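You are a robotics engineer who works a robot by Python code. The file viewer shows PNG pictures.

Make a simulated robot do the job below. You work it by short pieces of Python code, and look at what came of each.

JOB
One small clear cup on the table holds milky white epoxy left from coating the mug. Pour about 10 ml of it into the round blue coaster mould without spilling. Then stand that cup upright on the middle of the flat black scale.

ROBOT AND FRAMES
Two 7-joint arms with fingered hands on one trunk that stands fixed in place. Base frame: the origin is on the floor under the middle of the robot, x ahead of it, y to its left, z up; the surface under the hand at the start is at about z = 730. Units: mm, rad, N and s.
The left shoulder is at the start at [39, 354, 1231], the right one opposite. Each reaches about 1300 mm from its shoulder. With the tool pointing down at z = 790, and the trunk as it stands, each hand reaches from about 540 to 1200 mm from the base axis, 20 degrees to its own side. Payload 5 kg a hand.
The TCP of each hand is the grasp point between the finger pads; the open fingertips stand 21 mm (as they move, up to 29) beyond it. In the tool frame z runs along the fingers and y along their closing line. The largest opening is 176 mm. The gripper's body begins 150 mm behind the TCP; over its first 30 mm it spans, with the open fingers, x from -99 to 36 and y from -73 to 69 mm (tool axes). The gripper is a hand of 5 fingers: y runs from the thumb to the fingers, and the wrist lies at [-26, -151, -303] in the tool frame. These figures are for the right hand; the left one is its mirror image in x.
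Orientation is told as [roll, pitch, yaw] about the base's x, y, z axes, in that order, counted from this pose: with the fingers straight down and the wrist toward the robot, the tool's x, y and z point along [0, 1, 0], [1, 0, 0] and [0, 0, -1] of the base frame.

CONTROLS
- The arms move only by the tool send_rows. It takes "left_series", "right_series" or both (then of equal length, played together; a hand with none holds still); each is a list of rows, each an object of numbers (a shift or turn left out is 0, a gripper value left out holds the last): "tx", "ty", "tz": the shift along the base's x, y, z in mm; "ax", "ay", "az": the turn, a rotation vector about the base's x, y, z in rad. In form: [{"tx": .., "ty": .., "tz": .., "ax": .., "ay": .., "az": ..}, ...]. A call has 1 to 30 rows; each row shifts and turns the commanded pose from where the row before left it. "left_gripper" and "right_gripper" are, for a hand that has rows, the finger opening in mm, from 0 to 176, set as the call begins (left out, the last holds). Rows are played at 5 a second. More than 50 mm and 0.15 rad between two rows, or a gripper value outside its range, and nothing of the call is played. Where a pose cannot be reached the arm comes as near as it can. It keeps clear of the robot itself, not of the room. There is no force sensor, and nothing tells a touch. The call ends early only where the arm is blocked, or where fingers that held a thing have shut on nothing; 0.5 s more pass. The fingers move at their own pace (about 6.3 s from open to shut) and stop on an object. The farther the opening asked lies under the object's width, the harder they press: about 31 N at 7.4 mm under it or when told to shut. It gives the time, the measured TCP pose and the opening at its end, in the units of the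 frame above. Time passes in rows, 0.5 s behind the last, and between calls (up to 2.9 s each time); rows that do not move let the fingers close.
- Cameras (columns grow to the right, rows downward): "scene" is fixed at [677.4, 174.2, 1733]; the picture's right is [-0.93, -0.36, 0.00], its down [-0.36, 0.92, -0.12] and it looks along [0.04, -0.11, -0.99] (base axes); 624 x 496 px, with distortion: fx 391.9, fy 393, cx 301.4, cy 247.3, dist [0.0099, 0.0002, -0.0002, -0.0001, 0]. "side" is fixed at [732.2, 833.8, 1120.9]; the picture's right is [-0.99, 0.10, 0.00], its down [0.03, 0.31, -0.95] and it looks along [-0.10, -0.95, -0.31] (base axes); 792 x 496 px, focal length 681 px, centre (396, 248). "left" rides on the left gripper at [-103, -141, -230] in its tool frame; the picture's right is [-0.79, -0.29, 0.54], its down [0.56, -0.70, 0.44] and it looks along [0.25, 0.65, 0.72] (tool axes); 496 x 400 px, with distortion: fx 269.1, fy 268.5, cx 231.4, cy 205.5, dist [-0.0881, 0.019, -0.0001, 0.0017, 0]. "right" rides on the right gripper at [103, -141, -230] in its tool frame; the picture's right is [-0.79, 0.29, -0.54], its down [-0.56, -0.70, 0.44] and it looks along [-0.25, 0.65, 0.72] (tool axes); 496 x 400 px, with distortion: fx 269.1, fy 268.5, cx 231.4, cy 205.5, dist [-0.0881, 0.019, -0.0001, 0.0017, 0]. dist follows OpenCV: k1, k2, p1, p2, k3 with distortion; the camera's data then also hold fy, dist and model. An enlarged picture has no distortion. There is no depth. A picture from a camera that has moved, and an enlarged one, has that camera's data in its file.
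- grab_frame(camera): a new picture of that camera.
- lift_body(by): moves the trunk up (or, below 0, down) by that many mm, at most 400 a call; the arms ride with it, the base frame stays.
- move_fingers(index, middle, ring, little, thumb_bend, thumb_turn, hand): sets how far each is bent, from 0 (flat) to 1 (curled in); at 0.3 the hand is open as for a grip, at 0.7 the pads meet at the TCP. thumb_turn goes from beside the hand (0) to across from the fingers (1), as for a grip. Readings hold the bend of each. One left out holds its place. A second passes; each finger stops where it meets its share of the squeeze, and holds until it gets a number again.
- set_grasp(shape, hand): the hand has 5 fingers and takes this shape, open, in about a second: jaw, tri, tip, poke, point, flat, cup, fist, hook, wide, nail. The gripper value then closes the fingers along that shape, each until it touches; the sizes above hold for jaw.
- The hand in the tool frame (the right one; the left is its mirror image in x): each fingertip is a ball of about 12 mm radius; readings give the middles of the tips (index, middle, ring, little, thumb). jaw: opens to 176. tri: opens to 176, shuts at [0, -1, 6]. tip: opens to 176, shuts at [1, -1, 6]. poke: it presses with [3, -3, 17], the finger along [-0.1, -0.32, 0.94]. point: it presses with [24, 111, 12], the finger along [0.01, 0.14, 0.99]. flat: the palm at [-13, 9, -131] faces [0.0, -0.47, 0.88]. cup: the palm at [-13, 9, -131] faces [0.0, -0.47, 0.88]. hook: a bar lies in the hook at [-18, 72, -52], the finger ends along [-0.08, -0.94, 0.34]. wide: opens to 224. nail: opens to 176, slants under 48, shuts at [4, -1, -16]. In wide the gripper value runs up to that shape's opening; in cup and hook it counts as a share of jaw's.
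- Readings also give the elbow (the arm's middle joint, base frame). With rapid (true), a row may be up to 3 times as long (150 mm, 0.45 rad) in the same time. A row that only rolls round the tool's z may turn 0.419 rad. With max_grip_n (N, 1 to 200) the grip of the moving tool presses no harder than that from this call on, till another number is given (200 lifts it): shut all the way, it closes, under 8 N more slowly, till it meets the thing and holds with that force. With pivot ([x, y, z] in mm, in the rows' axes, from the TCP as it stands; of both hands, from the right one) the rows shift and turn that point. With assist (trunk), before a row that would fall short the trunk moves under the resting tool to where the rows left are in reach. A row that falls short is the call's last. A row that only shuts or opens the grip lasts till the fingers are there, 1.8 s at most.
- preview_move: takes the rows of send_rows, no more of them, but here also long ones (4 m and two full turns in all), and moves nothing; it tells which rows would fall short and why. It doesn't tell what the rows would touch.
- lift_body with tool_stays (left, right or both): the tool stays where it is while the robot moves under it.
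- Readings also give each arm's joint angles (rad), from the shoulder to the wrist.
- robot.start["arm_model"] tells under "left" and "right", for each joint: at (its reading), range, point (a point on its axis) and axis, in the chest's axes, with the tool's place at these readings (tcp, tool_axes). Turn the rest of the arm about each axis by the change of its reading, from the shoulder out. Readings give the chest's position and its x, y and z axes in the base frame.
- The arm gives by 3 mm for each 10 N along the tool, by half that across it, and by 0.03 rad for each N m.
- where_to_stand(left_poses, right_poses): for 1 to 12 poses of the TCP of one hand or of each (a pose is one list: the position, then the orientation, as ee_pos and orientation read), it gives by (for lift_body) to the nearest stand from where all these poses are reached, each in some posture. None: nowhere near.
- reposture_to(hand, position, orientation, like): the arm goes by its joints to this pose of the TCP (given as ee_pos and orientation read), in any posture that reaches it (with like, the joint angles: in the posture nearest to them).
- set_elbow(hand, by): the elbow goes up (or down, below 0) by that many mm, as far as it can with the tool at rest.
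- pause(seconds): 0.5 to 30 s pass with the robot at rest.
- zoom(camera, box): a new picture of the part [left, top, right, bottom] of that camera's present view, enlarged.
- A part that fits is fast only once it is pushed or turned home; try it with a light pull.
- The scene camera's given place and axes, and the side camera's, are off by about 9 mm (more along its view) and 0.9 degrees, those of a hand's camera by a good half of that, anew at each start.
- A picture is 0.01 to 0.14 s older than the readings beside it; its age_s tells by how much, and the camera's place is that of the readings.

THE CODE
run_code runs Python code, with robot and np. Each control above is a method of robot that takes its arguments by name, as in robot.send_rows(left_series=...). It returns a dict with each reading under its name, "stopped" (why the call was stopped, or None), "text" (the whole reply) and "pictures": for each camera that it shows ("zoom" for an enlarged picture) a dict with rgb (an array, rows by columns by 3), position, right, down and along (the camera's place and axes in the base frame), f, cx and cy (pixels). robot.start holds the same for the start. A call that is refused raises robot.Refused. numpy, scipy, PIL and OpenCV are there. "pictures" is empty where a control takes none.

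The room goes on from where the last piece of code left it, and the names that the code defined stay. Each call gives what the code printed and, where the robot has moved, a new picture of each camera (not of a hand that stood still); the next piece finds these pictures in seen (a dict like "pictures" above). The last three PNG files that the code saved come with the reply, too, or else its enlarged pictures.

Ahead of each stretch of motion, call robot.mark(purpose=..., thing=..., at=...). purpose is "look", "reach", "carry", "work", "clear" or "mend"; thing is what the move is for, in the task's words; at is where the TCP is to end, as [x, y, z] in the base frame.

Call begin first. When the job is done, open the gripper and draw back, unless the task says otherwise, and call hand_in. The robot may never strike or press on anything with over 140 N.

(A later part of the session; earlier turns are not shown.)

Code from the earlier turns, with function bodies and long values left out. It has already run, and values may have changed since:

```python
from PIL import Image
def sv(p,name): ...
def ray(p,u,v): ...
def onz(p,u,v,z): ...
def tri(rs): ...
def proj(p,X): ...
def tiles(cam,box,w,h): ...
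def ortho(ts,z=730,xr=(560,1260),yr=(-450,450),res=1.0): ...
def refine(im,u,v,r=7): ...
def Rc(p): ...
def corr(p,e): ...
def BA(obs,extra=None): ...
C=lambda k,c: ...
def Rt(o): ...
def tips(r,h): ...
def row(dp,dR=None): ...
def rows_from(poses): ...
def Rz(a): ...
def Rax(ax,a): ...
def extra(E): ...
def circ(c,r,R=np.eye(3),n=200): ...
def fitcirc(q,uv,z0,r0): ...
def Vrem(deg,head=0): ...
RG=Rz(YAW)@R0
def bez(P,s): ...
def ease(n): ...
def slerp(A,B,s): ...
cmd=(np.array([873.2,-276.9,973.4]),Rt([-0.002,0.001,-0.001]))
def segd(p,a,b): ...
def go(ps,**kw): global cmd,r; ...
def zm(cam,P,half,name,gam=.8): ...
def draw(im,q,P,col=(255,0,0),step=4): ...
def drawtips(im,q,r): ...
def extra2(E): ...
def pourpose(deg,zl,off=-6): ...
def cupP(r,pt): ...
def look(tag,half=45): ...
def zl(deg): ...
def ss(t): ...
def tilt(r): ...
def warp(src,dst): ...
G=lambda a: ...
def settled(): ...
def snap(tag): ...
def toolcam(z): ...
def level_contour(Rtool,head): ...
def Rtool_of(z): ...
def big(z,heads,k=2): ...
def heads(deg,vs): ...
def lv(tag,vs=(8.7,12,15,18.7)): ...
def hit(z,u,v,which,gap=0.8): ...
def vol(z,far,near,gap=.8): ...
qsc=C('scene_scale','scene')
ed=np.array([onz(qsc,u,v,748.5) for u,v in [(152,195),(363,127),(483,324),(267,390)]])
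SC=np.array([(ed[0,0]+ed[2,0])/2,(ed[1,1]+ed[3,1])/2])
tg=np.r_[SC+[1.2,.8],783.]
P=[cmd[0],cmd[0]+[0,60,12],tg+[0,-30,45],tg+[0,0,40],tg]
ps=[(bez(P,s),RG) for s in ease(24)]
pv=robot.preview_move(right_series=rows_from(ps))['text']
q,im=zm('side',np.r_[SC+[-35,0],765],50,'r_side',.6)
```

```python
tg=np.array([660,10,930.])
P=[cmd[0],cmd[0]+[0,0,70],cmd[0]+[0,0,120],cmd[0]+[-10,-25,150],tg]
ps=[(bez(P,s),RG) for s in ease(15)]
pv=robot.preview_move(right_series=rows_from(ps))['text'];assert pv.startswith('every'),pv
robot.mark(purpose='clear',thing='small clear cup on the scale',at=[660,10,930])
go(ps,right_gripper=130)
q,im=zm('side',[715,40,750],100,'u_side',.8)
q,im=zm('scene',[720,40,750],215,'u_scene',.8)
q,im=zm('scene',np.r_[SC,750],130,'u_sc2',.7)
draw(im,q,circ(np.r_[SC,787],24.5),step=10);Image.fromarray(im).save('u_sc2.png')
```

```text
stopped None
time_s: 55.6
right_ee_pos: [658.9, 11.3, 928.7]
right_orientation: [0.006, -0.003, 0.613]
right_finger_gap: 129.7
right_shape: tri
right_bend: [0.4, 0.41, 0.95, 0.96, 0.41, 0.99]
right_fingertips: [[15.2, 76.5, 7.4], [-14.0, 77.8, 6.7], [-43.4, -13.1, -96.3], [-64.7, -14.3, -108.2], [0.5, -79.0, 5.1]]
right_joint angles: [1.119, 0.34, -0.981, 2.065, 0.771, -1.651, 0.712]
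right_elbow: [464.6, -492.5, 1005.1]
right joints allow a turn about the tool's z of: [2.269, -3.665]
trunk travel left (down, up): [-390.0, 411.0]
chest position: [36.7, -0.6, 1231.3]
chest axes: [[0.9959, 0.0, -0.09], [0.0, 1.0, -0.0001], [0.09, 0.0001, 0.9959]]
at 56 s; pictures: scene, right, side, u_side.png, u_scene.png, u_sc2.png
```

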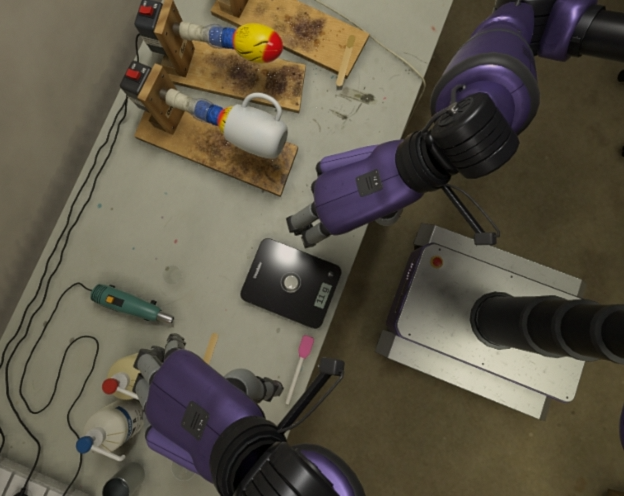

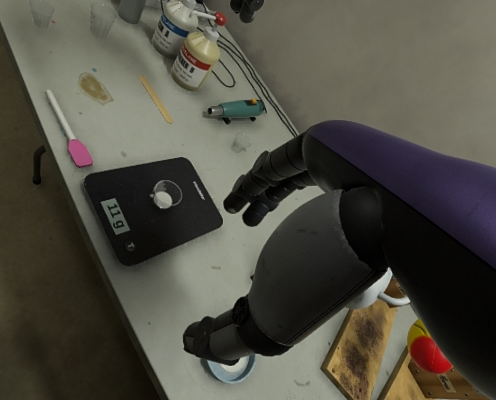

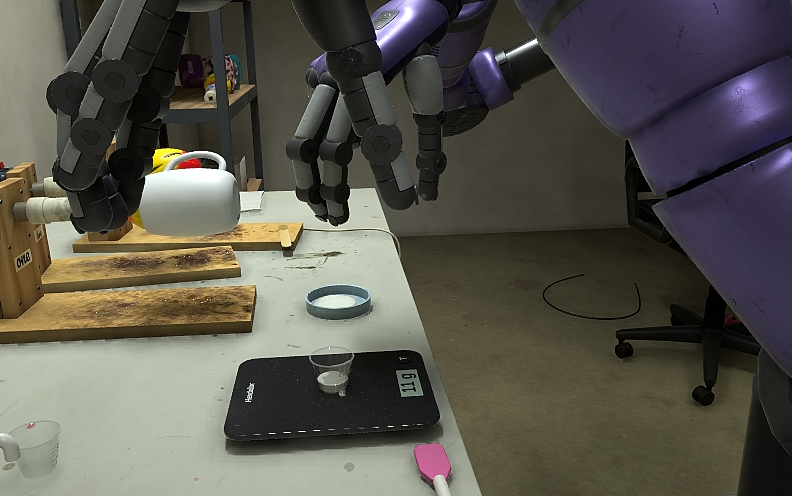

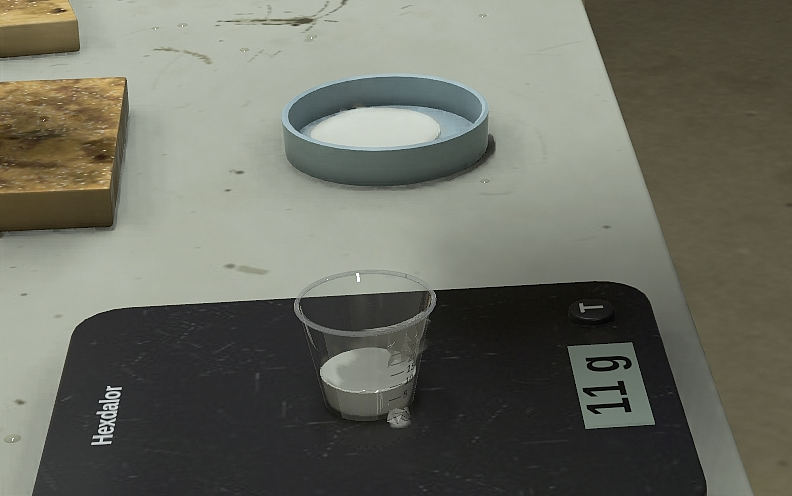

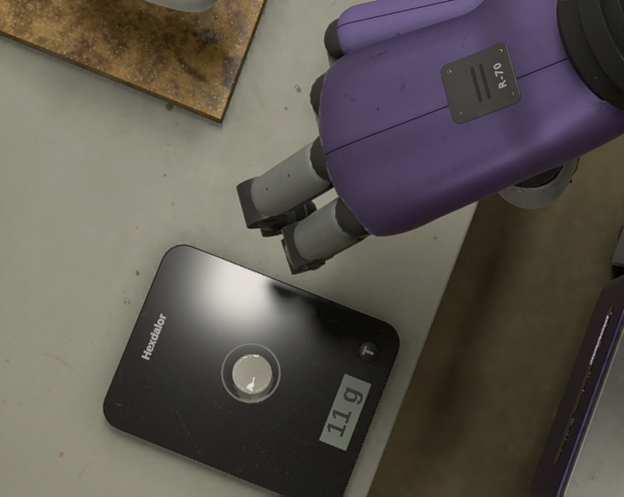

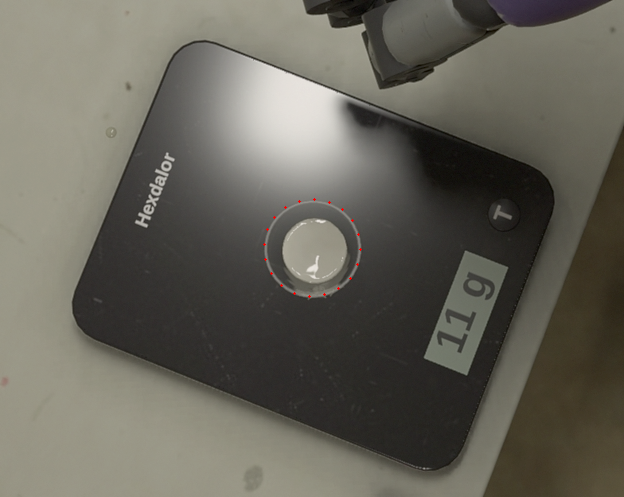

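Request:
hand_in()

```text
Handed in.
```

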